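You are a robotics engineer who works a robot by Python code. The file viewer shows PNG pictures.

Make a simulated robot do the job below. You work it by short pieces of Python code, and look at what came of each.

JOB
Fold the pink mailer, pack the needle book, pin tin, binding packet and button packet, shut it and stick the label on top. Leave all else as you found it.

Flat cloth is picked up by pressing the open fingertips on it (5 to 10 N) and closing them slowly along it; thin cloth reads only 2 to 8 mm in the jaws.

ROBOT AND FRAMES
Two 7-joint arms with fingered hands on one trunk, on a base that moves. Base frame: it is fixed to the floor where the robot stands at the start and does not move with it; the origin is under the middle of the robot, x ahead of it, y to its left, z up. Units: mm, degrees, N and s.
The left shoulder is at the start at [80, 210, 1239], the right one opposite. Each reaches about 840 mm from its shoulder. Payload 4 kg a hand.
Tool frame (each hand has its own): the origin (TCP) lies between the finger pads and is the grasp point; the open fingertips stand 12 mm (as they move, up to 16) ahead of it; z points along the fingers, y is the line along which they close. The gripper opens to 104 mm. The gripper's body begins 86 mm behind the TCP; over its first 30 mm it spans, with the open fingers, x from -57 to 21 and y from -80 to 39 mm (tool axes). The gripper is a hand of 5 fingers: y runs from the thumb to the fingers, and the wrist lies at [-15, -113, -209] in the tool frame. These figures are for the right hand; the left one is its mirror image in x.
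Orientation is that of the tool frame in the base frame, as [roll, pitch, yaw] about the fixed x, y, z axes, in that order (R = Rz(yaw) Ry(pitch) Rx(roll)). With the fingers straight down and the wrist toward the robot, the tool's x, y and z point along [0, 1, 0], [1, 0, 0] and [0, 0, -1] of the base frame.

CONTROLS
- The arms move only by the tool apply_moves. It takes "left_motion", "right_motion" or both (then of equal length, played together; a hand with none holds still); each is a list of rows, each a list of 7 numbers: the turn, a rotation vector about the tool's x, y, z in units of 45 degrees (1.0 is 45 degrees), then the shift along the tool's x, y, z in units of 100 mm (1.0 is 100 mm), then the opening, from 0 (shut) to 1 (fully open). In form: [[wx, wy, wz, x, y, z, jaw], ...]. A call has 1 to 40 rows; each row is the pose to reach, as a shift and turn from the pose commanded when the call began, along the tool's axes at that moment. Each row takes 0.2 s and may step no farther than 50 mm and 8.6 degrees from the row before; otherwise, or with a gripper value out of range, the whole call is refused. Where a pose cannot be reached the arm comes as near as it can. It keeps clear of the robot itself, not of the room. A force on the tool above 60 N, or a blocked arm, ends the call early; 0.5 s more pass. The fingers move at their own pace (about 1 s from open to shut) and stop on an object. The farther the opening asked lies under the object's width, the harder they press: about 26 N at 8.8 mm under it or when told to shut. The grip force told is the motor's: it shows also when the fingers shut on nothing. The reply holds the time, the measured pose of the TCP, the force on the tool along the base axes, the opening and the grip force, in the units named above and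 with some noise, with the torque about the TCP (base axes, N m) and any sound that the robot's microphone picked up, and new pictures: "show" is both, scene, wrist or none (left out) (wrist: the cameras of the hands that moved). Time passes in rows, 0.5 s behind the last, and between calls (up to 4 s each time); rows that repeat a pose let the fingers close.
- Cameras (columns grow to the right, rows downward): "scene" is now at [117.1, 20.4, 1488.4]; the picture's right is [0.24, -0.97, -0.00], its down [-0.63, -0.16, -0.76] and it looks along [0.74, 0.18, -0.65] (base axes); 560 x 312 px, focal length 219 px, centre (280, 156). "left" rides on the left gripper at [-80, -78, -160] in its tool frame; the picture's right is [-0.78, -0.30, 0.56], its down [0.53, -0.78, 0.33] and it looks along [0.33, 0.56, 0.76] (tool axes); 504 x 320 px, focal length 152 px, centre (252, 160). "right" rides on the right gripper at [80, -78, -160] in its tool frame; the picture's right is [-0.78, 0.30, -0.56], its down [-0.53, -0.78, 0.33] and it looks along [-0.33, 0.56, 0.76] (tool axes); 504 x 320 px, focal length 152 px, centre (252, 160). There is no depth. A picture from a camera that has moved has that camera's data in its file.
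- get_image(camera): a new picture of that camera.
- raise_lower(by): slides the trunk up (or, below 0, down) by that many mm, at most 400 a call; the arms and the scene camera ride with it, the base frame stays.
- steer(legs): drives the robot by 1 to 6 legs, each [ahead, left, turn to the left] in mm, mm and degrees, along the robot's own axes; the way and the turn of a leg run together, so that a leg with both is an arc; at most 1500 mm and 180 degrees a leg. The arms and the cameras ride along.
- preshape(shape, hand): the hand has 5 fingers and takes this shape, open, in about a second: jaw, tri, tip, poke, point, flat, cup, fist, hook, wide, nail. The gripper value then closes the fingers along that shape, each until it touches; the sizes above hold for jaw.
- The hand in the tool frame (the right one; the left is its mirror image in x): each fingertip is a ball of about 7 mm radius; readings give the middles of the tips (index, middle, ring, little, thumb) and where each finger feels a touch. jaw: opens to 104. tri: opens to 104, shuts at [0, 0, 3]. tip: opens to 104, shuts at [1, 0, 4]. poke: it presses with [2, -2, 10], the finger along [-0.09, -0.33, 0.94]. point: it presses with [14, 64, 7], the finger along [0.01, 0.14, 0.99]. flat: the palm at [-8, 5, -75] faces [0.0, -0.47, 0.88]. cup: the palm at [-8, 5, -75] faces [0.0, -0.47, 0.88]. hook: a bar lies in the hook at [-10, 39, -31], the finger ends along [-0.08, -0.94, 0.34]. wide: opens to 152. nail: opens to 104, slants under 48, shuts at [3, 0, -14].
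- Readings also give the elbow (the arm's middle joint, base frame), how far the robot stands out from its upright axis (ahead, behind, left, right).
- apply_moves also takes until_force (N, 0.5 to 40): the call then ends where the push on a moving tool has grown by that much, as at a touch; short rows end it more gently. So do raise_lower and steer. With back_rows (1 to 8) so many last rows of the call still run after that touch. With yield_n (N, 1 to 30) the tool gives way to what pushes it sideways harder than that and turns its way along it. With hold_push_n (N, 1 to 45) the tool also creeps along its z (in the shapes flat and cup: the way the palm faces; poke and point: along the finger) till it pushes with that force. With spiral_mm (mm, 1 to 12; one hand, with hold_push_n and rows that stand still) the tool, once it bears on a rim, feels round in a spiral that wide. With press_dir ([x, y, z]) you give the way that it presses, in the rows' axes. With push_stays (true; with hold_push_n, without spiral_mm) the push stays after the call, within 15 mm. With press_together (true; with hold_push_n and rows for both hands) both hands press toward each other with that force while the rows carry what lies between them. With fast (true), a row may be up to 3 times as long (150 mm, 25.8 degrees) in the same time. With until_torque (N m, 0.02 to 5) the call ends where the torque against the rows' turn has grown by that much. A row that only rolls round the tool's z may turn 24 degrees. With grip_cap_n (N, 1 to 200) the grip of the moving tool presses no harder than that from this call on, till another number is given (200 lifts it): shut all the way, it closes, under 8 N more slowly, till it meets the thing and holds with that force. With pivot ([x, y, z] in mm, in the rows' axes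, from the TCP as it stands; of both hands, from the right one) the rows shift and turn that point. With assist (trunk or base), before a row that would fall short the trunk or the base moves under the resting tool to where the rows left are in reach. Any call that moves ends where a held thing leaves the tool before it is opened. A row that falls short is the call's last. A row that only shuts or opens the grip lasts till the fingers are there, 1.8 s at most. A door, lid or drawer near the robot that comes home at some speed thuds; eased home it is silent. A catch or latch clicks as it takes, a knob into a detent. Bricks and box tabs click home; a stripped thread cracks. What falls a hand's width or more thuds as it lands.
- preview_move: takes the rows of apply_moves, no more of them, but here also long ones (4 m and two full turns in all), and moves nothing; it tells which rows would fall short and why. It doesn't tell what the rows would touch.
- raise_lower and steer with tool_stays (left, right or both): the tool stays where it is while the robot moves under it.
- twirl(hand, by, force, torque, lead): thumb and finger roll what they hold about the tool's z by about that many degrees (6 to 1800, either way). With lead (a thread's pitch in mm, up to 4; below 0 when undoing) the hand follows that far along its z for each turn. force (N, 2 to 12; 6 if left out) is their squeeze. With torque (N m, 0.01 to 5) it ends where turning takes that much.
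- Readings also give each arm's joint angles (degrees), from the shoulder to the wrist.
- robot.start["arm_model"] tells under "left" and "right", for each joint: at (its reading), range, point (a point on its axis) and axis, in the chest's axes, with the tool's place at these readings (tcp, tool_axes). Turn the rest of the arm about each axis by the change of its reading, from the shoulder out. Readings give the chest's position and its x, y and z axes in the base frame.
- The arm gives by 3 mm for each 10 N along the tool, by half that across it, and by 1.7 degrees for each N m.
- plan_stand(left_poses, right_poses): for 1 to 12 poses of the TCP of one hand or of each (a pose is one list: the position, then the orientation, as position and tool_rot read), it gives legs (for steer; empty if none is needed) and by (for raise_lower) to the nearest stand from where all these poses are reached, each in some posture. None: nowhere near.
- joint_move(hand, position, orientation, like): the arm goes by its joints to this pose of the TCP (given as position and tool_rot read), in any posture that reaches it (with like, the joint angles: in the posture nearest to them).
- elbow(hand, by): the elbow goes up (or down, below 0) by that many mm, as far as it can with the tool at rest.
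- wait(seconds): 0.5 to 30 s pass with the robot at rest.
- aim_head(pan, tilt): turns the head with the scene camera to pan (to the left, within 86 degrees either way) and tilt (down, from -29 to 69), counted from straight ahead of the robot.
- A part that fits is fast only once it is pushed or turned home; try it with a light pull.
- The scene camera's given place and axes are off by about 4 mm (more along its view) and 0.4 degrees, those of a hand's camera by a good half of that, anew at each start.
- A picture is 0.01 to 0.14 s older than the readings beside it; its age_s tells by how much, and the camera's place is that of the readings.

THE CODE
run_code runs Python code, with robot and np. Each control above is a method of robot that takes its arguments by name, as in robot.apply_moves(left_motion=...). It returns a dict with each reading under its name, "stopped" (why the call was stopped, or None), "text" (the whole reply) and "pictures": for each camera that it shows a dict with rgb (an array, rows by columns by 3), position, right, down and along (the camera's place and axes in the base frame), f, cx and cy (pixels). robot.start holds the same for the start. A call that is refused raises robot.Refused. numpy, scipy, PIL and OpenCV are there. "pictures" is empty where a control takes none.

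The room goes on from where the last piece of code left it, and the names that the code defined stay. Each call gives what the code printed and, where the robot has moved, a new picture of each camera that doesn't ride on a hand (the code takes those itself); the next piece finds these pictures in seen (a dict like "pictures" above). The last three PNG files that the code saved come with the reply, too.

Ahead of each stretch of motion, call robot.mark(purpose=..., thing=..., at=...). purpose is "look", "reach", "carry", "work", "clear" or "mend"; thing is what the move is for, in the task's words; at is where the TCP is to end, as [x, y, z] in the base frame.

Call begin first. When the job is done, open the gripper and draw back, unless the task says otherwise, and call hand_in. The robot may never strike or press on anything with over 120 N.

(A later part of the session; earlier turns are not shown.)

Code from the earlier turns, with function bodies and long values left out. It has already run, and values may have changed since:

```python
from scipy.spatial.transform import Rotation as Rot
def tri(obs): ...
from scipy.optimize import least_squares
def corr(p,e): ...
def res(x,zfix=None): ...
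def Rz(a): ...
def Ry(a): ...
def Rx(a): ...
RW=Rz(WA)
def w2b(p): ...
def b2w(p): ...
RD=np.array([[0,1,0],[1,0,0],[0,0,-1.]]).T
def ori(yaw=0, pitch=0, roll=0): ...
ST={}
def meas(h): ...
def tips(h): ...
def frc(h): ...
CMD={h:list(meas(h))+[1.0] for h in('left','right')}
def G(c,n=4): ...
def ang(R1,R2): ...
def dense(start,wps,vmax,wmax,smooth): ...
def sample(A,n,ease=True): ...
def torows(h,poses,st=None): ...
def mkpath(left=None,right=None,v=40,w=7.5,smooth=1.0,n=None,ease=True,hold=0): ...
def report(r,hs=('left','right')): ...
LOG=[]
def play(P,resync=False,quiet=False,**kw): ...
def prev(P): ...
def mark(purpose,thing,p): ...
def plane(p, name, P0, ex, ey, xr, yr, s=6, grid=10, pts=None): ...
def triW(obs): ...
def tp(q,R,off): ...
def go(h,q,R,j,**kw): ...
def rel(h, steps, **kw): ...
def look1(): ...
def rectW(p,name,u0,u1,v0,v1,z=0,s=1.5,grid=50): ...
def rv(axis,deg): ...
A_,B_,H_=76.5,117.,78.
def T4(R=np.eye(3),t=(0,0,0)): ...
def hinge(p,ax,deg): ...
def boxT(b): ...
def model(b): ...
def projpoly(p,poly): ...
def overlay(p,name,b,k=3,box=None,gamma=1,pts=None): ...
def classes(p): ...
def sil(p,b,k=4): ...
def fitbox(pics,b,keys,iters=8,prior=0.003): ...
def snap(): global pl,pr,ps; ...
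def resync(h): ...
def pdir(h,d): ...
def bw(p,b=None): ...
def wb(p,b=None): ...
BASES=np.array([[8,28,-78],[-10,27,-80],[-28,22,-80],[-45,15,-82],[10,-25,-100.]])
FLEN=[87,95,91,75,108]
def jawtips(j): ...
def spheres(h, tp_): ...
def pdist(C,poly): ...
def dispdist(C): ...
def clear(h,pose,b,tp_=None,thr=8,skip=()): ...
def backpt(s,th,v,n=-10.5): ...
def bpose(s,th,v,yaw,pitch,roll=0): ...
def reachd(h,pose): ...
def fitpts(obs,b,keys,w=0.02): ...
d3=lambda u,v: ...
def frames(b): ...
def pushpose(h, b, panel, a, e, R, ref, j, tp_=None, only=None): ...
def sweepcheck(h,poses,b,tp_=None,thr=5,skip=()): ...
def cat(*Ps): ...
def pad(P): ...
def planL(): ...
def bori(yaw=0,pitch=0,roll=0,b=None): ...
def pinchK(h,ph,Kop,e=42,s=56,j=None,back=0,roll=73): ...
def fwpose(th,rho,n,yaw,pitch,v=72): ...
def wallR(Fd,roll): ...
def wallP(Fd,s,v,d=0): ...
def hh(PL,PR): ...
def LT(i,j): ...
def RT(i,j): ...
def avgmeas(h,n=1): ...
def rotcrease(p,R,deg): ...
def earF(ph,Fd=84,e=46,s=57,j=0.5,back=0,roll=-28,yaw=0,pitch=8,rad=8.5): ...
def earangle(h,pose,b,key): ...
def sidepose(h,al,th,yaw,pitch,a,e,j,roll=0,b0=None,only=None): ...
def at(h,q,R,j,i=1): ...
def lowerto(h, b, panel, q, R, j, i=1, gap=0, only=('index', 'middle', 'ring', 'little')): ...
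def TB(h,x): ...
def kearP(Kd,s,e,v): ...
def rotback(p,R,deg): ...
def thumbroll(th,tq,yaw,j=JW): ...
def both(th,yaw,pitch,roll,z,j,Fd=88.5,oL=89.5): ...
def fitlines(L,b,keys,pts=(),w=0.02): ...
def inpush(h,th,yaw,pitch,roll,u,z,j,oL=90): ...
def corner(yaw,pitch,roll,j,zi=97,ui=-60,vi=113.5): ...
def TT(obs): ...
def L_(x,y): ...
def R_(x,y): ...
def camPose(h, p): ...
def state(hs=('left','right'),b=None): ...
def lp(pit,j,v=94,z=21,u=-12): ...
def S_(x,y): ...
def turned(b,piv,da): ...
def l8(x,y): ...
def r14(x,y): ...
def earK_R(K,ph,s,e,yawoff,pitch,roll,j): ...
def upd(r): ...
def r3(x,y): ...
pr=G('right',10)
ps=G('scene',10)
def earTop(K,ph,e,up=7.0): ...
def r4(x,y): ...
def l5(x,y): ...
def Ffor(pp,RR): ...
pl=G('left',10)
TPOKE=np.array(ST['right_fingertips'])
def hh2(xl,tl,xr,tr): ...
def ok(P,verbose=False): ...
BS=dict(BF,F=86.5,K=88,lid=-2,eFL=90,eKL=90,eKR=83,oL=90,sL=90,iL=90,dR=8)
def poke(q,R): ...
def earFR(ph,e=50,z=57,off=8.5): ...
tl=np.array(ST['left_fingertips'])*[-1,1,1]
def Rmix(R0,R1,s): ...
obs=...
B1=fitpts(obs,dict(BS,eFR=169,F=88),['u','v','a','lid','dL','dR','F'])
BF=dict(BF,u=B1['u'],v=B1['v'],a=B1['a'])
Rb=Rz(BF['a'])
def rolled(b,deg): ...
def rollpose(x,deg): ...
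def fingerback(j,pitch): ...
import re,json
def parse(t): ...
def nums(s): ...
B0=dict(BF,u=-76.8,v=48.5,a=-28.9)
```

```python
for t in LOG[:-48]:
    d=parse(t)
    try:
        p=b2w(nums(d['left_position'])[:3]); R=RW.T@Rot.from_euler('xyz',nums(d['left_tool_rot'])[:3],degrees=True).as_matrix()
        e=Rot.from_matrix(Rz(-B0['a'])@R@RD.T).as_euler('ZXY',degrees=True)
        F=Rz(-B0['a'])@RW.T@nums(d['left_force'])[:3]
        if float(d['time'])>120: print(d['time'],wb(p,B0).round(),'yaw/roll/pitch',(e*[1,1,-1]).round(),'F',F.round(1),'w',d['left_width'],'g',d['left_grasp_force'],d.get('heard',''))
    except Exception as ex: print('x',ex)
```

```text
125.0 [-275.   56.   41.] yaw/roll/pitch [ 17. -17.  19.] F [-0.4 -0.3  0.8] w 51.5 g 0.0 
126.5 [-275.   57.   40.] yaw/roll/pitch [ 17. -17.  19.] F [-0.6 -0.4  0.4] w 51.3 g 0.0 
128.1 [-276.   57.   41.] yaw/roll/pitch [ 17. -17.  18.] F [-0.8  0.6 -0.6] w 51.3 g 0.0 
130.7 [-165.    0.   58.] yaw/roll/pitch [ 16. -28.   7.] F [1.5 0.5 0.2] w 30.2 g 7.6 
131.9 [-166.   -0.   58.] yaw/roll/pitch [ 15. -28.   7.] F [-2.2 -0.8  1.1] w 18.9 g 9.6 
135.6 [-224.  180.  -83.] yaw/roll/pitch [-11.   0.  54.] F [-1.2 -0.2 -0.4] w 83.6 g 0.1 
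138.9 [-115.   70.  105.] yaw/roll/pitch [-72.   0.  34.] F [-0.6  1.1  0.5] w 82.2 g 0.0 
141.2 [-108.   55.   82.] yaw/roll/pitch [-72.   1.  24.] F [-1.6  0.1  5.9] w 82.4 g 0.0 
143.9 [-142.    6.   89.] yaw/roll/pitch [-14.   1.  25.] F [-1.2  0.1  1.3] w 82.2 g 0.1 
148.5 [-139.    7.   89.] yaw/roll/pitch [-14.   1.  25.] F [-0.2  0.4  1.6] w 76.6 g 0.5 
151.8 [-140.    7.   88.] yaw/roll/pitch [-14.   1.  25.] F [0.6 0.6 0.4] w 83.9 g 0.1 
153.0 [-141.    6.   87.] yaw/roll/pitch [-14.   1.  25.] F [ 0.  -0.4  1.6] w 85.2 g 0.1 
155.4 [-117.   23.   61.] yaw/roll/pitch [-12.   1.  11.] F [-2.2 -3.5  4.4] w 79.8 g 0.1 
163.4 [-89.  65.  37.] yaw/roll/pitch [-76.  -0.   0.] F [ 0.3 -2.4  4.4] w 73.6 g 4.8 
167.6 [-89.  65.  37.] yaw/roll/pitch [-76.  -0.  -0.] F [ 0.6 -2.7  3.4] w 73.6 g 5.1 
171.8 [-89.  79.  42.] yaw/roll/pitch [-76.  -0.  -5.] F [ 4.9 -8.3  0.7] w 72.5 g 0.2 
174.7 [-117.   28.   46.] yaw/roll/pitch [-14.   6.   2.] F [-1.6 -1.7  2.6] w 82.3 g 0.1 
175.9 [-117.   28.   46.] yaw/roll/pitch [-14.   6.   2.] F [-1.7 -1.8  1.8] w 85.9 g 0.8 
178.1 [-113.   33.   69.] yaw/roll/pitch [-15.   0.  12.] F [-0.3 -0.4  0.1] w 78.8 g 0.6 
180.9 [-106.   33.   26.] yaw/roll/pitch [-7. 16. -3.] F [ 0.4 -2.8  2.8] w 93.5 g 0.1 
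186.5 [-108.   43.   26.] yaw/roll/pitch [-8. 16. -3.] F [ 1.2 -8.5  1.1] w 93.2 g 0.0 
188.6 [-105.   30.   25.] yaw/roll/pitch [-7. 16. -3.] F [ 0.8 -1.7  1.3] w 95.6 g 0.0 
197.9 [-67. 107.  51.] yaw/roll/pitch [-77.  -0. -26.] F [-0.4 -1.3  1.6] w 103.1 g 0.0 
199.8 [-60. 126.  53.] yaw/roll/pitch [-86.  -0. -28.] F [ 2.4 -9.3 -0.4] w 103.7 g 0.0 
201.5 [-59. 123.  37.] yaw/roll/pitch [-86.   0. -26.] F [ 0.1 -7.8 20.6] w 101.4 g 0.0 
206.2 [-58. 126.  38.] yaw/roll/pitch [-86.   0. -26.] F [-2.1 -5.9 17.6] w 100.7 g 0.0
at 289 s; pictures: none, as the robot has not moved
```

```python
xw=at('right',[-32,-300,112],bori(72,36,0),1.0)
xu=at('right',[-26,-222,90],bori(76,38,0),.9)
print('wait',wb(xw[0],BF).round(),clear('right',xw,BS,thr=25),round(reachd('right',xw)))
print('under',wb(xu[0],BF).round(),clear('right',xu,rolled(BS,20),thr=25),round(reachd('right',xu)))
FW=[]
for al,th,yaw,pi,a,e,j in [(46,0,76,38,-26,52,.9),(60,22,80,32,-22,45,.8),(78,42,86,24,-18,42,.7),(90,62,90,18,-16,42,.62),(90,90,90,14,-14,42,.54),(90,115,90,6,-12,45,.47),(90,135,90,3,-10,48,.39),(90,158,90,1,-8,50,.26),(90,178,90,0,-6,52,.09)]:
    x,b=sidepose('right',al,th,yaw,pi,a,e,j,b0=BS,only=('index','middle','ring','little')); FW.append((x,b))
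    print(al,th,wb(x[0],BF).round(),TB('right',x)[[1,4]].round().tolist(),clear('right',x,b,thr=12,skip=('eFR','eKR')),round(reachd('right',x)),hh2(CMD['left'],tl,x,jawtips(j)))
```

```text
wait [ -58. -344.   81.] {} 283
under [ -48. -263.   60.] {'index>iR': 0, 'indextip>iR': 17, 'middle>iR': -5, 'middletip>iR': 16, 'ring>iR': 1, 'ringtip>iR': 16, 'little>iR': 9, 'littletip>iR': 13, 'thumbtip>table': 18} 300
46 0 [ -48. -264.   58.] [[-26.0, -223.0, 88.0], [-57.0, -304.0, 23.0]] {'index>iR': 2, 'indextip>iR': 3, 'middle>iR': 0, 'middletip>iR': 3, 'ring>iR': 5, 'ringtip>iR': 6, 'littletip>iR': 12} 302 (228, 'index', 'indextip')
60 22 [ -40. -215.   95.] [[-22.0, -174.0, 117.0], [-47.0, -254.0, 67.0]] {'index>iR': 4, 'indextip>iR': 0, 'middle>iR': 4, 'middletip>iR': 1, 'ring>iR': 9, 'ringtip>iR': 5} 276 (185, 'index', 'indextip')
78 42 [ -32. -159.  110.] [[-18.0, -118.0, 124.0], [-35.0, -198.0, 90.0]] {'index>iR': 11, 'indextip>iR': 0, 'middle>iR': 10, 'middletip>iR': 0, 'ringtip>iR': 4} 294 (134, 'index', 'indextip')
90 62 [ -27. -119.  103.] [[-16.0, -80.0, 111.0], [-27.0, -156.0, 88.0]] {'indextip>iR': 1, 'middletip>iR': 0, 'ringtip>iR': 4} 326 (95, 'index', 'indextip')
90 90 [ -25. -105.   86.] [[-14.0, -70.0, 91.0], [-25.0, -139.0, 75.0]] {'indextip>iR': 0, 'middletip>iR': 0, 'ringtip>iR': 4} 342 (82, 'index', 'indextip')
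90 115 [-23. -99.  70.] [[-12.0, -68.0, 70.0], [-23.0, -131.0, 65.0]] {'thumbtip>oR': 4, 'thumbtip>sR': 9, 'indextip>iR': 0, 'middletip>iR': 0, 'ringtip>iR': 3} 360 (73, 'index', 'index')
90 135 [-21. -99.  55.] [[-10.0, -71.0, 53.0], [-21.0, -127.0, 51.0]] {'thumb>oR': 9, 'thumbtip>oR': 0, 'thumb>sR': 10, 'indextip>iR': 0, 'middletip>iR': 0, 'ringtip>iR': 3} 370 (72, 'index', 'index')
90 158 [ -19. -105.   40.] [[-8.0, -84.0, 36.0], [-19.0, -126.0, 37.0]] {'thumb>oR': 9, 'thumbtip>oR': -1, 'indextip>iR': 0, 'middletip>iR': 0, 'ringtip>iR': 2, 'littletip>iR': 8} 376 (80, 'index', 'index')
90 178 [ -17. -112.   31.] [[-6.0, -101.0, 27.0], [-17.0, -125.0, 28.0]] {'indextip>oR': 8, 'middletip>oR': 8, 'ringtip>oR': 9, 'littletip>oR': 11, 'thumb>oR': 8, 'thumbtip>oR': -2, 'index>iR': 10, 'indextip>iR': 0, 'middletip>iR': 0, 'ringtip>iR': 1, 'little>iR': 11, 'littletip>iR': 3, 'thumbtip>iR': 6} 378 (92, 'index', 'index')
at 289 s; pictures: none, as the robot has not moved
```

```python
Rn=CMD['right'][1]
out=[poke(earFR(ph,e=43,z=z,off=9),Rn) for ph,z in[(160,61),(140,62),(118,62),(96,62),(75,64)]]
out+= [poke([-45,-175,92],Rmix(Rn,xw[1],.35)),[bw([-55,-270,92],BF),Rmix(Rn,xw[1],.8),1.0],list(xw)]
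P1=mkpath(right=out,v=40,smooth=.7)
print(len(P1['right']),ok(P1,True))
sweepcheck('right',P1['right'],dict(BS,eFR=90),TPOKE,8,skip=('eFR',))
Pall={'right':P1['right']+[list(xu)]+[list(x) for x,b in FW]}
r=robot.preview_move(right_motion=torows('right',Pall['right'])); print(r['text'][:1500])
xl=CMD['left']; xlu=[xl[0]+[0,0,9],xl[1],xl[2]]
r=robot.preview_move(left_motion=torows('left',[rollpose(xlu,d) for d in(0,7,14,20)])); print(r['text'][:800])
```

```text
every row is in reach
11 True
right 11 rows; near: {}
right hand would fall short: row 16, 17, 18, 19, 20, 21 (row 16: joint 1 at its end (1 is at the shoulder); short by 38.0 mm and 7.0 degrees; another posture of the arm reaches the last pose; with assist the robot looks for a place from which the rows are in reach)
right fingertips at the last pose, as now bent (base frame): [[693.0, 343.0, 879.0], [705.0, 342.0, 929.0], [721.0, 343.0, 937.0], [734.0, 345.0, 943.0], [689.0, 338.0, 923.0]]
every row is in reach
left fingertips at the last pose, as now bent (base frame): [[597.0, 467.0, 933.0], [594.0, 481.0, 922.0], [591.0, 497.0, 916.0], [583.0, 516.0, 917.0], [585.0, 470.0, 930.0]]
at 289 s; pictures: scene
```

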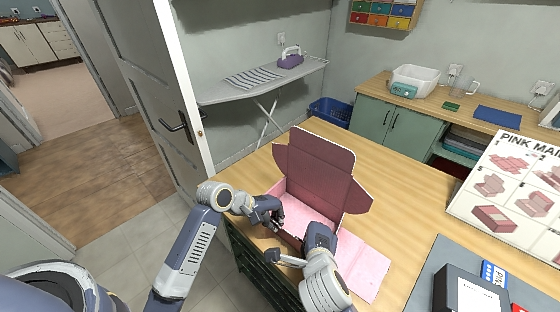

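```python
AM=robot.start['arm_model']
print(AM['right'])
print(ST['chest position'],ST['chest axes'],ST['trunk travel left (down, up)'],ST['right_joint angles'])
```

```text
{'at': [10.75, 40.48, -5.35, 97.74, 6.95, -100.93, -1.89], 'range': [[-107.0, 107.0], [-66.0, 124.0], [-147.0, 147.0], [2.0, 147.0], [-164.0, 164.0], [-115.0, 115.0], [-172.0, 172.0]], 'point': [[76.6, -209.7, 70.3], [76.8, -209.8, 0.3], [134.4, -220.7, -68.0], [253.5, -245.2, -240.3], [302.8, -245.8, -155.5], [438.8, -252.4, -3.6], [481.2, -252.4, -59.4]], 'axis': [[0.0026, -0.0002, -1.0], [-0.1866, -0.9824, -0.0003], [0.6398, -0.1213, -0.7589], [-0.1162, -0.9914, 0.0604], [0.6666, -0.0328, 0.7447], [-0.0263, -0.9994, -0.0204], [0.605, 0.0003, -0.7962]], 'slides': [False, False, False, False, False, False, False], 'tcp': [553.1, -237.4, -212.4], 'tool_axes': [[0.0, 1.0, 0.0005], [1.0, 0.0, 0.004], [0.004, 0.0005, -1.0]]}
[348.5, 50.9, 1237.3] [[0.731, 0.6824, -0.0003], [-0.6824, 0.731, -0.0009], [-0.0004, 0.0008, 1.0]] [-612.0, 228.0] [-25.1, 2.3, -23.7, 111.1, -33.6, -70.7, 57.3]
at 289 s; pictures: none, as the robot has not moved
```

```python
def FK(h,q,dz=0,full=False):
    m=AM[h]; T=np.eye(4); pts=[]
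    for i in range(7):
        a=np.array(m['axis'][i]);a=a/np.linalg.norm(a);o=np.array(m['point'][i]); pts.append(T[:3,:3]@o+T[:3,3])
        R=Rot.from_rotvec(a*np.radians(q[i]-m['at'][i])).as_matrix(); M=np.eye(4);M[:3,:3]=R;M[:3,3]=o-R@o; T=T@M
    C=np.array(ST['chest axes']).T; c=np.array(ST['chest position'])+[0,0,dz]
    p=b2w(c+C@(T[:3,:3]@np.array(m['tcp'])+T[:3,3])); R=RW.T@C@T[:3,:3]@np.array(m['tool_axes']).T
    return (p,R,[b2w(c+C@x) for x in pts]) if full else (p,R)
p,R=FK('right',ST['right_joint angles']); print(p,meas('right')[0],ang(R,meas('right')[1]))
def IK(h,x,q0,dz=0,fix=None,w=0.02):
    rg=np.array(AM[h]['range'])
    def f(q):
        p,R=FK(h,q,dz); e=[p-x[0],Rot.from_matrix(R@x[1].T).as_rotvec()*300,w*(q-q0)]
        if fix: e.append([5*(q[fix[0]]-fix[1])])
        return np.concatenate(e)
    s=least_squares(f,np.clip(q0,rg[:,0]+.1,rg[:,1]-.1),bounds=(rg[:,0],rg[:,1])); return s.x,np.linalg.norm(s.fun[:6])
for dz in (0,120):
  for nm,x in [('wait',xw),('60',FW[1][0]),('78',FW[2][0]),('90/62',FW[3][0]),('90/115',FW[5][0]),('end',FW[-1][0])]:
    q=np.array(ST['right_joint angles']); print(dz,nm)
    for q1 in(-100,-80,-60,-40,-20,0):
        q_,e=IK('right',x,q,dz,(0,q1))
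        if e<3: print('    ',q_.round(),'elb',FK('right',q_,dz,True)[2][3].round())
```

```text
[-167.71119921   15.78123238   63.19728811] [-163.90513899   15.21530191   61.9       ] 0.27123619702840207
0 wait
     [-40. -52.  54. 116. -65.  53.  92.] elb [-706. -372.  213.]
     [-20. -33.  54. 116.  97. -75. -80.] elb [-678. -272.  143.]
     [  0. -22.  45. 116.  88. -90. -80.] elb [-635. -213.  115.]
0 60
     [-80. -49.  63. 118.  91. -34. -54.] elb [-565. -451.  196.]
     [-60. -25.  63. 118.  77. -60. -57.] elb [-590. -334.  119.]
     [-40. -14.  51. 118.  71. -72. -61.] elb [-584. -270.  100.]
     [-20. -10.  35. 118.  68. -77. -63.] elb [-577. -240.   95.]
     [  0.  -9.  18. 118.  66. -81. -65.] elb [-572. -221.   94.]
0 78
     [-60.  17.  74. 114.  42. -97. -62.] elb [-484. -145.  100.]
     [-40.   9.  48. 114.  49. -90. -56.] elb [-492. -194.   89.]
     [-20.   7.  26. 114.  51. -88. -53.] elb [-494. -212.   88.]
     [  0.   6.   5. 114.  52. -86. -52.] elb [-495. -225.   87.]
0 90/62
     [ -60.   33.   73.  107.   22. -103.  -70.] elb [-446.  -79.  133.]
     [-40.  19.  42. 107.  37. -95. -56.] elb [-453. -162.  100.]
     [-20.  16.  18. 107.  42. -90. -50.] elb [-452. -200.   94.]
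     [  0.  15.  -5. 107.  46. -87. -47.] elb [-450. -229.   93.]
0 90/115
     [-60.  37.  66.  99.   7. -99. -68.] elb [-439.  -68.  142.]
     [-40.  24.  35.  99.  23. -95. -53.] elb [-433. -148.  108.]
     [-20.  21.   9.  99.  30. -91. -45.] elb [-425. -193.  101.]
     [ -0.  22. -16.  99.  36. -88. -39.] elb [-416. -232.  102.]
0 end
     [-60.  35.  67.  95.   3. -96. -70.] elb [-442.  -74.  137.]
     [-40.  23.  35.  94.  18. -93. -55.] elb [-438. -152.  105.]
     [-20.  20.   9.  94.  26. -91. -47.] elb [-430. -195.   99.]
     [ -0.  21. -16.  94.  32. -87. -41.] elb [-421. -232.  100.]
120 wait
     [-60. -57.  38.  94. -27.  39.  50.] elb [-649. -446.  357.]
     [-40. -43.  45.  94. -61.  54.  70.] elb [-682. -355.  299.]
     [ -20.  -31.   44.   94.  100.  -70. -103.] elb [-671. -272.  258.]
     [   0.  -23.   38.   94.   89.  -82. -102.] elb [-641. -215.  238.]
120 60
     [-100.  -60.   43.   98.   13.   15.   28.] elb [-475. -492.  371.]
     [-80. -43.  50.  98. -64.  27.  88.] elb [-560. -437.  299.]
     [-60. -29.  50.  98. -87.  44.  96.] elb [-600. -356.  252.]
     [-40. -20.  42.  98.  83. -56. -84.] elb [-607. -293.  231.]
     [-20. -16.  30.  98.  77. -64. -86.] elb [-604. -252.  224.]
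     [  0. -14.  15.  98.  73. -69. -87.] elb [-598. -222.  221.]
120 78
     [-100.  -38.   68.   98.   82.  -34.  -55.] elb [-493. -418.  276.]
     [-80. -14.  72.  98.  66. -59. -65.] elb [-540. -301.  218.]
     [-60.  -6.  59.  98.  61. -66. -69.] elb [-544. -255.  211.]
     [-40.  -4.  42.  98.  59. -69. -71.] elb [-544. -240.  210.]
     [-20.  -3.  23.  98.  58. -70. -72.] elb [-544. -232.  209.]
     [  0.  -3.   4.  98.  57. -71. -72.] elb [-544. -226.  209.]
120 90/62
     [-60.  11.  63.  92.  42. -77. -72.] elb [-501. -178.  211.]
     [-40.   7.  39.  92.  46. -74. -68.] elb [-502. -205.  208.]
     [-20.   6.  17.  92.  48. -72. -66.] elb [-501. -218.  207.]
     [ -0.   5.  -5.  92.  49. -71. -65.] elb [-500. -229.  207.]
120 90/115
     [-60.  21.  63.  85.  22. -78. -70.] elb [-476. -134.  224.]
     [-40.  14.  34.  85.  29. -74. -61.] elb [-473. -182.  213.]
     [-20.  12.   9.  85.  33. -72. -57.] elb [-468. -209.  210.]
     [ -0.  12. -15.  85.  37. -69. -53.] elb [-463. -232.  211.]
120 end
     [-60.  23.  66.  79.  14. -76. -73.] elb [-469. -121.  229.]
     [-40.  15.  35.  79.  24. -73. -63.] elb [-468. -178.  214.]
     [-20.  13.   9.  79.  29. -70. -58.] elb [-463. -207.  211.]
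     [ -0.  14. -16.  79.  33. -68. -54.] elb [-457. -232.  212.]
at 289 s; pictures: none, as the robot has not moved
```

```python
def pv(poses,h='right'):
    r=robot.preview_move(**{h+'_motion':torows(h,poses)}); return r['text'].split('\n')[0][:170]
def pathfrom(start,wps,n):
    return sample(dense(start,[list(w) for w in wps],40,7.5,.7)[0],n,False)
base=P1['right']
print(pv(base+pathfrom(xw,[xu]+[x for x,b in FW],28)))
for yaws in [(60,62,68,76,84,88),(50,54,62,72,82,88),(45,48,56,66,78,86)]:
  for dp in (0,-8):
    xw_=at('right',[-32,-300,112],bori(yaws[0],36+dp,0),1.0); xu_=at('right',[-26,-222,90],bori(yaws[1],38+dp,0),.9)
    L=[]
    for (x,b),y,pi in zip(FW[1:5],yaws[2:],(32+dp,24+dp/2,18,14)):
        L.append(at('right',TB('right',x)[1],bori(y,pi,0),x[2]))
    L+=[x for x,b in FW[5:]]
    o2=out[:5]+[poke([-45,-175,92],Rmix(Rn,xw_[1],.35)),[bw([-55,-270,92],BF),Rmix(Rn,xw_[1],.8),1.0],list(xw_)]
    print(yaws,dp,pv(pathfrom(CMD['right'],o2,12)+pathfrom(xw_,[xu_]+L,28)))
```

```text
right hand would fall short: row 27, 28, 29, 30, 31, 32, 33, 34, 35, 36, 37, 38, 39 (row 27: joint 1 at its end (1 is at the shoulder); short by 5.0 mm and 1.0 degrees; a
(60, 62, 68, 76, 84, 88) 0 every row is in reach
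(60, 62, 68, 76, 84, 88) -8 every row is in reach
(50, 54, 62, 72, 82, 88) 0 every row is in reach
(50, 54, 62, 72, 82, 88) -8 every row is in reach
(45, 48, 56, 66, 78, 86) 0 every row is in reach
(45, 48, 56, 66, 78, 86) -8 every row is in reach
at 289 s; pictures: scene
```

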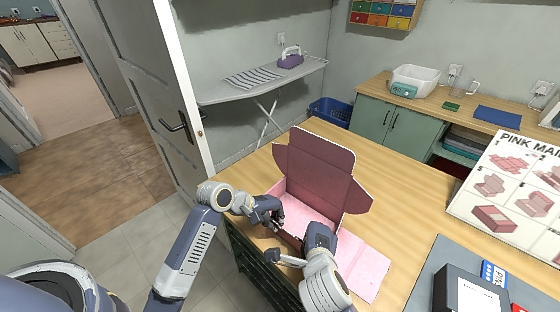

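```python
def track(h,poses,every=3):
    q=np.array(ST[h+'_joint angles'],float)
    for i,x in enumerate(poses):
        q,e=IK(h,x,q,w=0.05)
        if i%every==0 or i==len(poses)-1: print('  ',i,q.round(),round(e,1),'elb',FK(h,q,0,True)[2][3].round())
xw=at('right',[-22,-300,110],bori(54,34,0),1.0); xu=at('right',[-18,-226,88],bori(57,37,0),.9)
print('wait',wb(xw[0],BF).round(),clear('right',xw,BS,thr=25))
print('under',wb(xu[0],BF).round(),clear('right',xu,rolled(BS,20),thr=25),TB('right',xu).round().tolist())
FW=[]
for al,th,yaw,pi,a,e,j in [(45,0,57,37,-18,50,.9),(60,22,64,31,-17,42,.8),(78,42,74,24,-16,40,.7),(90,62,83,18,-15,41,.62),(90,90,88,14,-14,42,.54),(90,115,90,6,-12,45,.47),(90,135,90,3,-10,48,.39),(90,158,90,1,-8,50,.26),(90,178,90,0,-6,52,.09)]:
    x,b=sidepose('right',al,th,yaw,pi,a,e,j,b0=BS,only=('index','middle','ring','little')); FW.append((x,b))
    if th<70: print(al,th,wb(x[0],BF).round(),TB('right',x)[[0,1,4]].round().tolist(),clear('right',x,b,thr=12,skip=('eFR','eKR')))
o2=out[:5]+[poke([-45,-175,92],Rmix(Rn,xw[1],.35)),[bw([-58,-265,90],BF),Rmix(Rn,xw[1],.8),1.0],list(xw)]
P1=mkpath(right=o2,v=40,smooth=.7)
full=P1['right']+pathfrom(xw,[xu]+[x for x,b in FW],28)
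print(pv(full)); track('right',full)
```

```text
wait [ -61. -335.   80.] {}
under [ -52. -258.   59.] {'index>iR': -3, 'indextip>iR': 18, 'middle>iR': -4, 'middletip>iR': 19, 'ring>iR': 5, 'ringtip>iR': 20, 'little>iR': 16, 'littletip>iR': 18, 'palm>iR': 14, 'thumbtip>table': 17} [[-33.0, -218.0, 88.0], [-18.0, -226.0, 88.0], [-5.0, -237.0, 92.0], [1.0, -256.0, 105.0], [-75.0, -293.0, 25.0]]
45 0 [ -52. -259.   52.] [[-33.0, -218.0, 81.0], [-18.0, -227.0, 81.0], [-75.0, -294.0, 18.0]] {'index>iR': 0, 'indextip>iR': 4, 'middle>iR': 2, 'middletip>iR': 7, 'ring>iR': 12, 'thumbtip>table': 11}
60 22 [ -46. -213.   92.] [[-33.0, -172.0, 114.0], [-17.0, -178.0, 114.0], [-64.0, -249.0, 65.0]] {'index>iR': 3, 'indextip>iR': 0, 'middle>iR': 7, 'middletip>iR': 6}
78 42 [ -38. -158.  109.] [[-33.0, -118.0, 124.0], [-16.0, -122.0, 123.0], [-49.0, -196.0, 89.0]] {'index>iR': 11, 'indextip>iR': 0, 'middletip>iR': 3, 'ringtip>iR': 10}
90 62 [ -31. -118.  102.] [[-32.0, -80.0, 111.0], [-15.0, -81.0, 110.0], [-35.0, -155.0, 88.0]] {'indextip>iR': 0, 'middletip>iR': 0, 'ringtip>iR': 5}
every row is in reach
   0 [-23.   2. -22. 112. -30. -69.  53.] 0.0 elb [-513. -237.   87.]
   3 [-19. -17.  -8. 128. -16. -54.  27.] 0.0 elb [-607. -264.  106.]
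   6 [-49. -57.  31. 132.  23. -11.   6.] 0.1 elb [-689. -417.  240.]
   9 [-25. -53.  34. 126.  98. -32. -78.] 0.0 elb [-739. -323.  219.]
   12 [-29. -46.  29. 124.  90. -26. -75.] 0.0 elb [-714. -330.  194.]
   15 [-31. -40.  27. 123.  75. -28. -63.] 0.0 elb [-688. -326.  168.]
   18 [-33. -27.  31. 126.  55. -46. -44.] 0.0 elb [-640. -300.  127.]
   21 [-37. -10.  35. 124.  46. -65. -40.] 0.0 elb [-571. -259.   95.]
   24 [-37.   4.  35. 118.  40. -79. -43.] 0.0 elb [-510. -214.   87.]
   27 [-36.  14.  33. 109.  35. -87. -47.] 0.0 elb [-467. -184.   93.]
   30 [-35.  20.  30. 102.  29. -92. -50.] 0.0 elb [-442. -168.  101.]
   33 [-35.  23.  27.  96.  22. -93. -51.] 0.0 elb [-431. -162.  105.]
   36 [-34.  22.  27.  94.  21. -93. -52.] 0.0 elb [-436. -166.  103.]
at 289 s; pictures: scene
```

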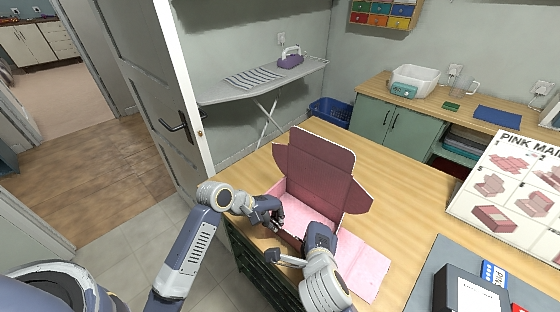

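```python
xw=at('right',[-8,-300,106],bori(56,27,0),1.0); xu=at('right',[-12,-226,86],bori(58,34,0),.9)
print('wait',wb(xw[0],BF).round(),clear('right',xw,BS,thr=25))
print('under',wb(xu[0],BF).round(),clear('right',xu,rolled(BS,20),thr=25),TB('right',xu).round().tolist())
o2=out[:5]+[poke([-35,-172,92],bori(40,12,9)),[bw([-42,-262,92],BF),bori(53,16,2),1.0],list(xw)]
P1=mkpath(right=o2,v=40,smooth=.7)
full=P1['right']+pathfrom(xw,[xu]+[x for x,b in FW[1:]],26)
print(len(P1['right']),pv(full)); track('right',full[:20],1)
sweepcheck('right',P1['right'],dict(BS,eFR=90),TPOKE,12,skip=('eFR',))
```

```text
wait [ -48. -339.   83.] {}
under [ -46. -260.   59.] {'index>iR': -5, 'indextip>iR': 20, 'middle>iR': -5, 'middletip>iR': 20, 'ring>iR': 4, 'ringtip>iR': 22, 'little>iR': 15, 'littletip>iR': 18, 'palm>iR': 12, 'thumbtip>table': 20} [[-27.0, -218.0, 86.0], [-12.0, -226.0, 86.0], [2.0, -236.0, 90.0], [8.0, -255.0, 104.0], [-69.0, -297.0, 27.0]]
10 every row is in reach
   0 [-23.   2. -22. 112. -30. -69.  53.] 0.0 elb [-513. -237.   87.]
   1 [-20.  -2. -18. 116. -26. -65.  47.] 0.0 elb [-535. -243.   89.]
   2 [-18.  -7. -14. 121. -20. -64.  38.] 0.0 elb [-560. -249.   92.]
   3 [-15.  -7. -10. 125.  -9. -67.  22.] 0.0 elb [-559. -244.   92.]
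   4 [-12.  -5.  -6. 127.   3. -73.   9.] 0.0 elb [-552. -238.   90.]
   5 [ -9. -10.   1. 131.  14. -72.  -7.] 0.0 elb [-578. -237.   95.]
   6 [ -5. -15.   9. 134.  28. -72. -24.] 0.0 elb [-607. -232.  104.]
   7 [  0. -23.  19. 134.  46. -70. -42.] 0.0 elb [-642. -221.  118.]
   8 [  5. -28.  27. 131.  64. -70. -58.] 0.0 elb [-665. -204.  132.]
   9 [  7. -30.  31. 129.  72. -72. -65.] 0.0 elb [-669. -196.  135.]
   10 [  7. -31.  27. 128.  72. -68. -67.] 0.0 elb [-674. -197.  138.]
   11 [  7. -31.  23. 127.  71. -64. -68.] 0.0 elb [-678. -199.  141.]
   12 [  7. -32.  20. 126.  71. -60. -69.] 0.0 elb [-681. -200.  142.]
   13 [  6. -32.  16. 125.  71. -56. -70.] 0.0 elb [-682. -202.  143.]
   14 [  6. -32.  13. 124.  70. -54. -71.] 0.0 elb [-681. -205.  142.]
   15 [  5. -30.  11. 124.  67. -53. -68.] 0.0 elb [-675. -209.  138.]
   16 [  4. -28.  10. 125.  63. -54. -64.] 0.0 elb [-664. -213.  131.]
   17 [  3. -25.   8. 126.  58. -56. -59.] 0.0 elb [-651. -217.  123.]
   18 [  2. -21.   7. 126.  54. -59. -54.] 0.0 elb [-635. -221.  115.]
   19 [  1. -17.   6. 126.  50. -62. -50.] 0.0 elb [-614. -224.  106.]
right 10 rows; near: {'thumb>front': (12, 0)}
at 289 s; pictures: scene
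```

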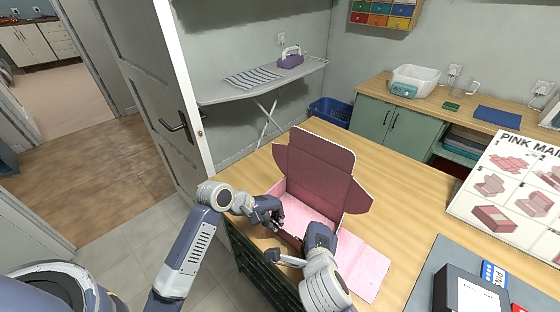

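```python
P1=mkpath(right=o2,v=32,smooth=.7)
if ok(P1):
    mark('reach','right side panel of the pink mailer',xw[0])
    r=play(P1)
    if not r['stopped']:
        r=robot.preshape(shape='jaw',hand='right'); upd(r); LOG.append(r['text']); CMD['right'][2]=1.0
    state(); snap()
    overlay(ps,'s.png',BS,5,(230,115,450,312))
    overlay(pr,'r.png',BS,3,gamma=.7); overlay(pl,'l.png',BS,3,gamma=.7)
```

```text
t 292.8 stopped: None
  left p [-131.   107.6   47.3] err [0.6 0.1 5.8] aerr 0.5 F [ 0.9  0.1 12.1] T [-0.05 -0.02 -0.11] w 0.0 g 25.5 q [ 51.  19. -54. 103.  43. -81. -13.] elb [-464.  272.   99.]
  right p [-258.2 -229.9   84.9] err [0.9 0.1 0.6] aerr 0.4 F [ 0.1  0.  -0.1] T [-0.    0.01 -0.03] w 0.2 g 0.0 q [  7. -30.  31. 130.  72. -71. -65.] elb [-671. -198.  137.]
  > left_touch: [[-7.1, 2.6, 3.3], [10.0, 2.4, 3.6], [27.5, 0.5, -1.1], [42.2, 0.5, -11.5], [-0.8, -1.1, 1.4]]
  > right joints allow a turn about the tool's z of: [20.0, -40.0]
left tips [[-69.7, 12.1, 44.2], [-68.6, 29.1, 39.5], [-67.7, 46.3, 39.8], [-68.8, 64.4, 46.0], [-80.8, 20.3, 44.1]] 
   touch [[-73.1, 12.2, 43.9], [-73.2, 29.8, 39.2], [-73.2, 47.6, 39.3], [-73.6, 64.9, 45.4], [-77.7, 20.1, 44.1]] Fbox [ 0.8  1.3 11.6]
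right tips [[-22.7, -292.6, 105.0], [-11.2, -305.7, 102.9], [1.4, -315.8, 104.6], [8.1, -333.6, 116.8], [-73.9, -378.1, 55.6]] 
   touch [None, None, None, None, None] Fbox [0.3 0.4 0.3]
at 294 s; pictures: scene, s.png, r.png, l.png
```

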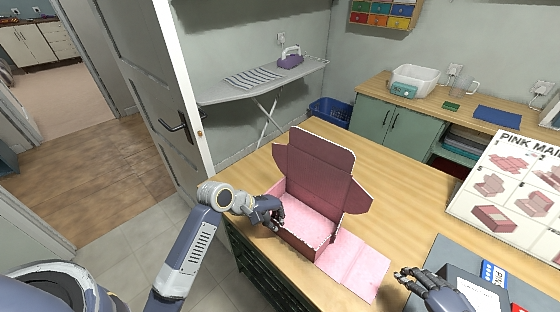

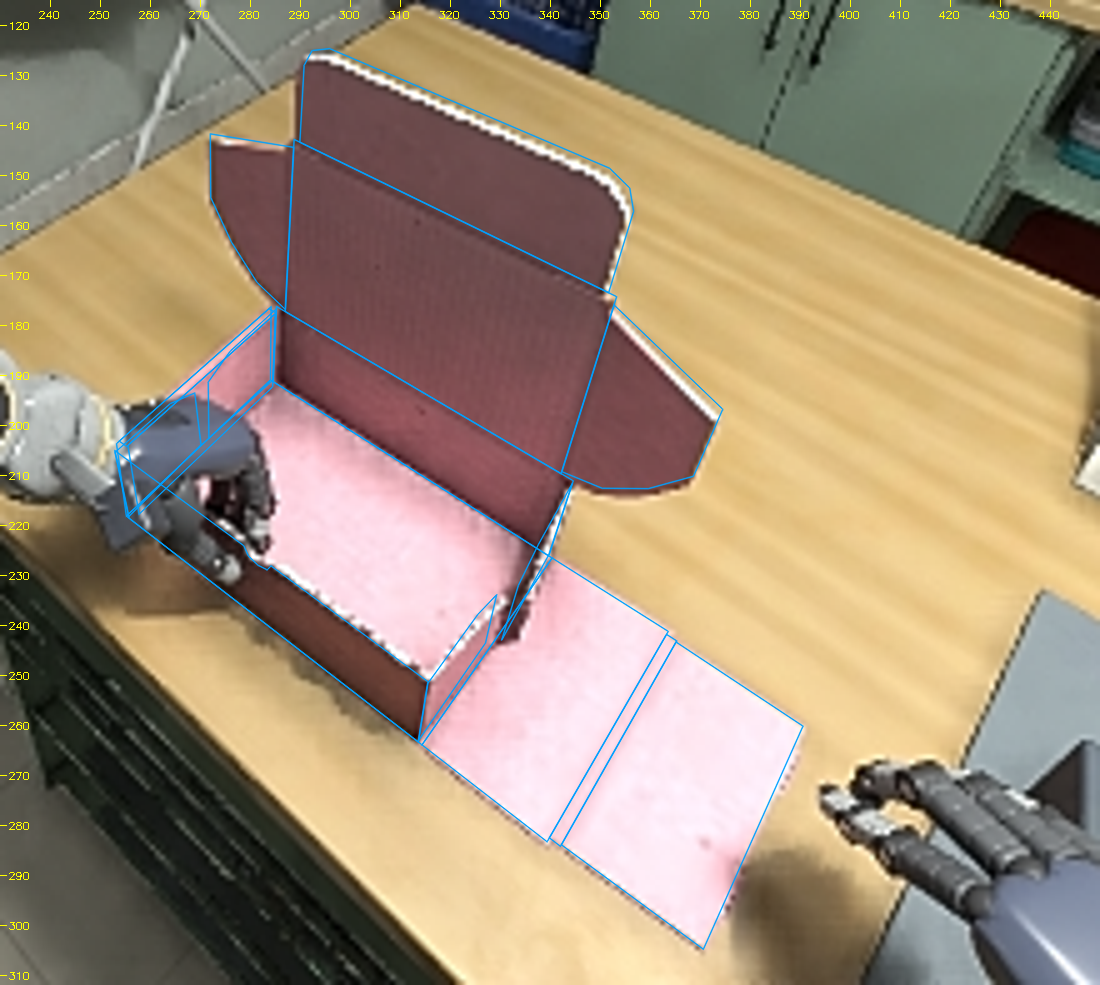

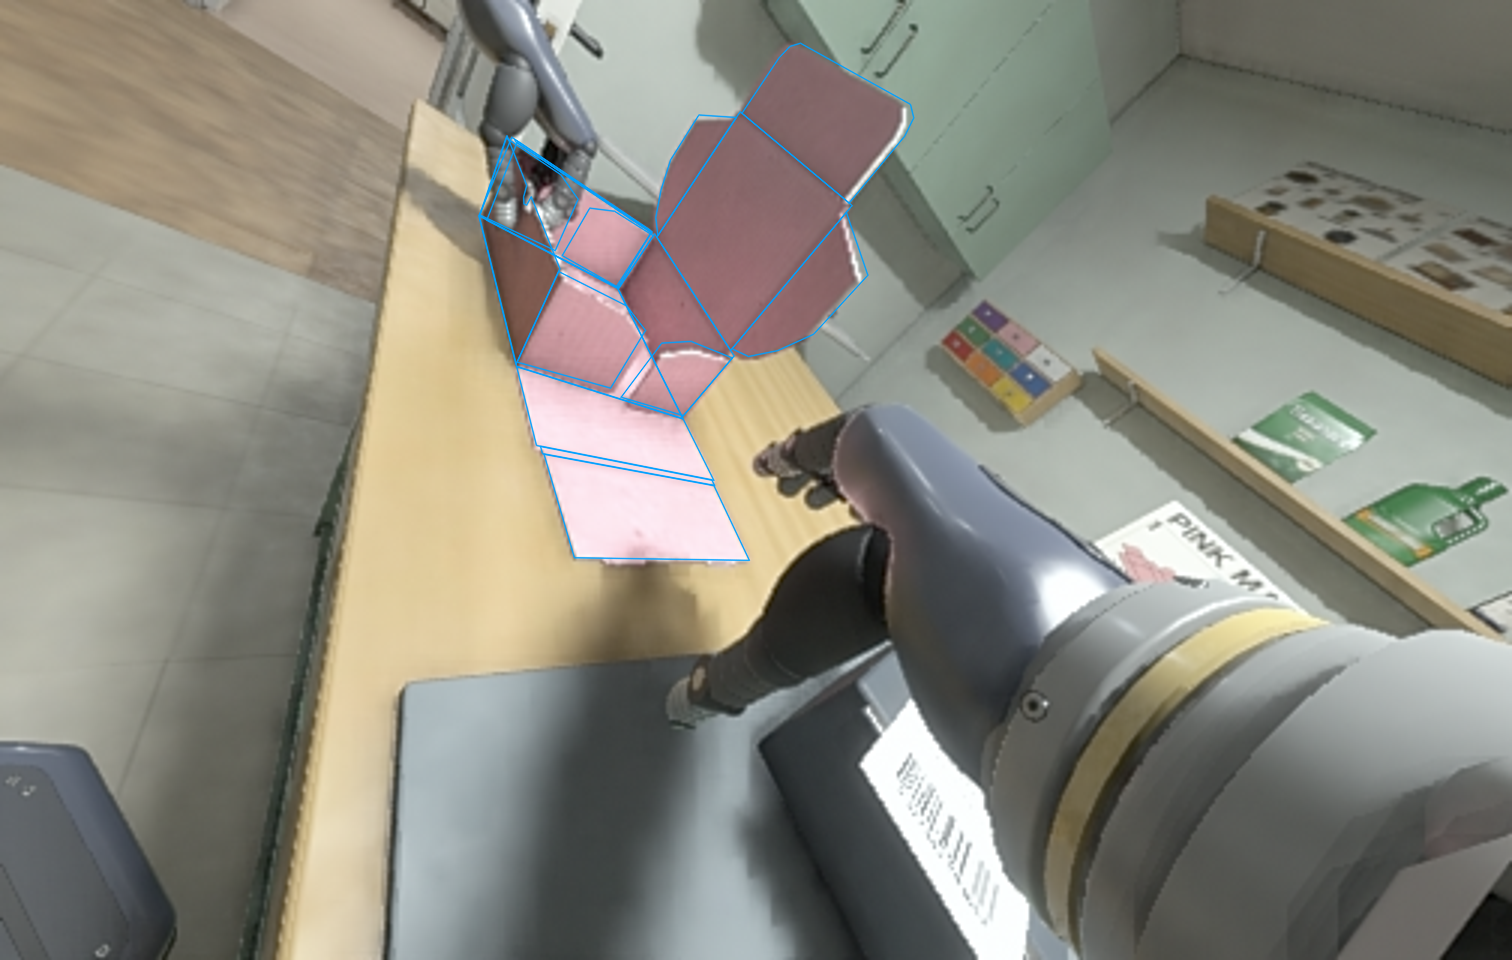

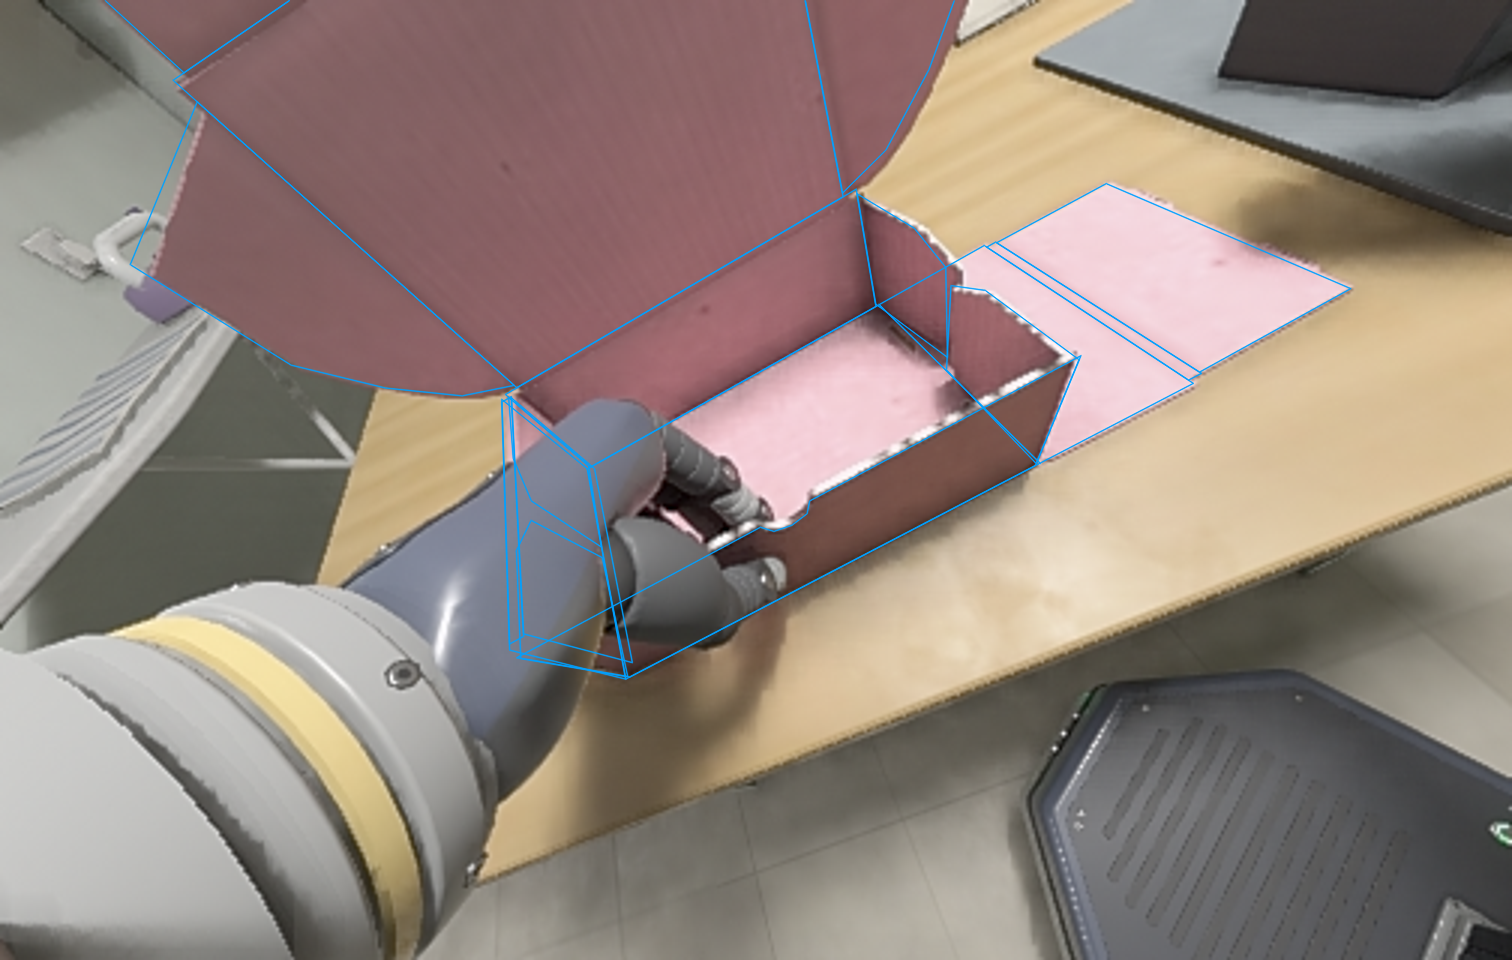

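```python
XL0=[CMD['left'][0].copy(),CMD['left'][1].copy(),0.0]
xlu=[XL0[0]+[0,0,8],XL0[1],0.0]
wl=[xlu]+[rollpose(xlu,d) for d in(5,10,15,21)]
P=mkpath(left=wl,v=20,w=4.5,smooth=.5)
print(len(P['left']))
if ok(P):
    mark('work','pink mailer (tip it to raise the right panel)',wl[-1][0])
    r=play(P); state(); snap(); b=rolled(BS,21)
    overlay(ps,'s.png',b,5,(230,100,450,312))
    overlay(pr,'r.png',b,3,gamma=.7)
```

```text
7
t 295.7 stopped: None
  left p [-121.   129.4   80.6] err [ 0.3  0.1 -0.2] aerr 0.3 F [ 0.2 -0.8 -0.3] T [ 0.05 -0.03  0.03] w 0.0 g 26.0 q [ 51.  27. -44.  91.  68. -86. -13.] elb [-441.  297.  116.]
  right p [-258.3 -229.9   84.5] err [0.9 0.  0.2] aerr 0.4 F [ 0.1 -0.8 -1.1] T [ 0.03  0.   -0.03] w 102.6 g 0.1 q [  7. -30.  31. 130.  72. -71. -65.] elb [-671. -196.  139.]
  > left_touch: [[-9.2, 2.6, 3.7], [9.7, 1.3, 4.5], [27.5, -0.6, -1.7], [41.4, -1.1, -12.8], [-0.3, -0.9, 2.0]]
  > left joints allow a turn about the tool's z of: [110.0, -200.0]
left tips [[-68.9, 34.6, 82.2], [-68.8, 50.2, 70.5], [-68.9, 67.4, 64.4], [-69.2, 85.9, 64.8], [-81.0, 43.8, 77.2]] 
   touch [[-74.3, 35.3, 81.8], [-74.1, 49.9, 69.8], [-74.8, 67.9, 63.9], [-74.4, 85.7, 64.4], [-77.1, 43.5, 77.6]] Fbox [ 0.5 -0.6 -0.3]
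right tips [[-22.5, -292.4, 104.7], [-6.9, -299.4, 106.0], [5.8, -309.6, 110.1], [12.7, -328.1, 125.3], [-76.3, -382.6, 54.3]] 
   touch [None, None, None, None, None] Fbox [ 0.4 -0.7 -1.1]
at 296 s; pictures: scene, s.png, r.png
```

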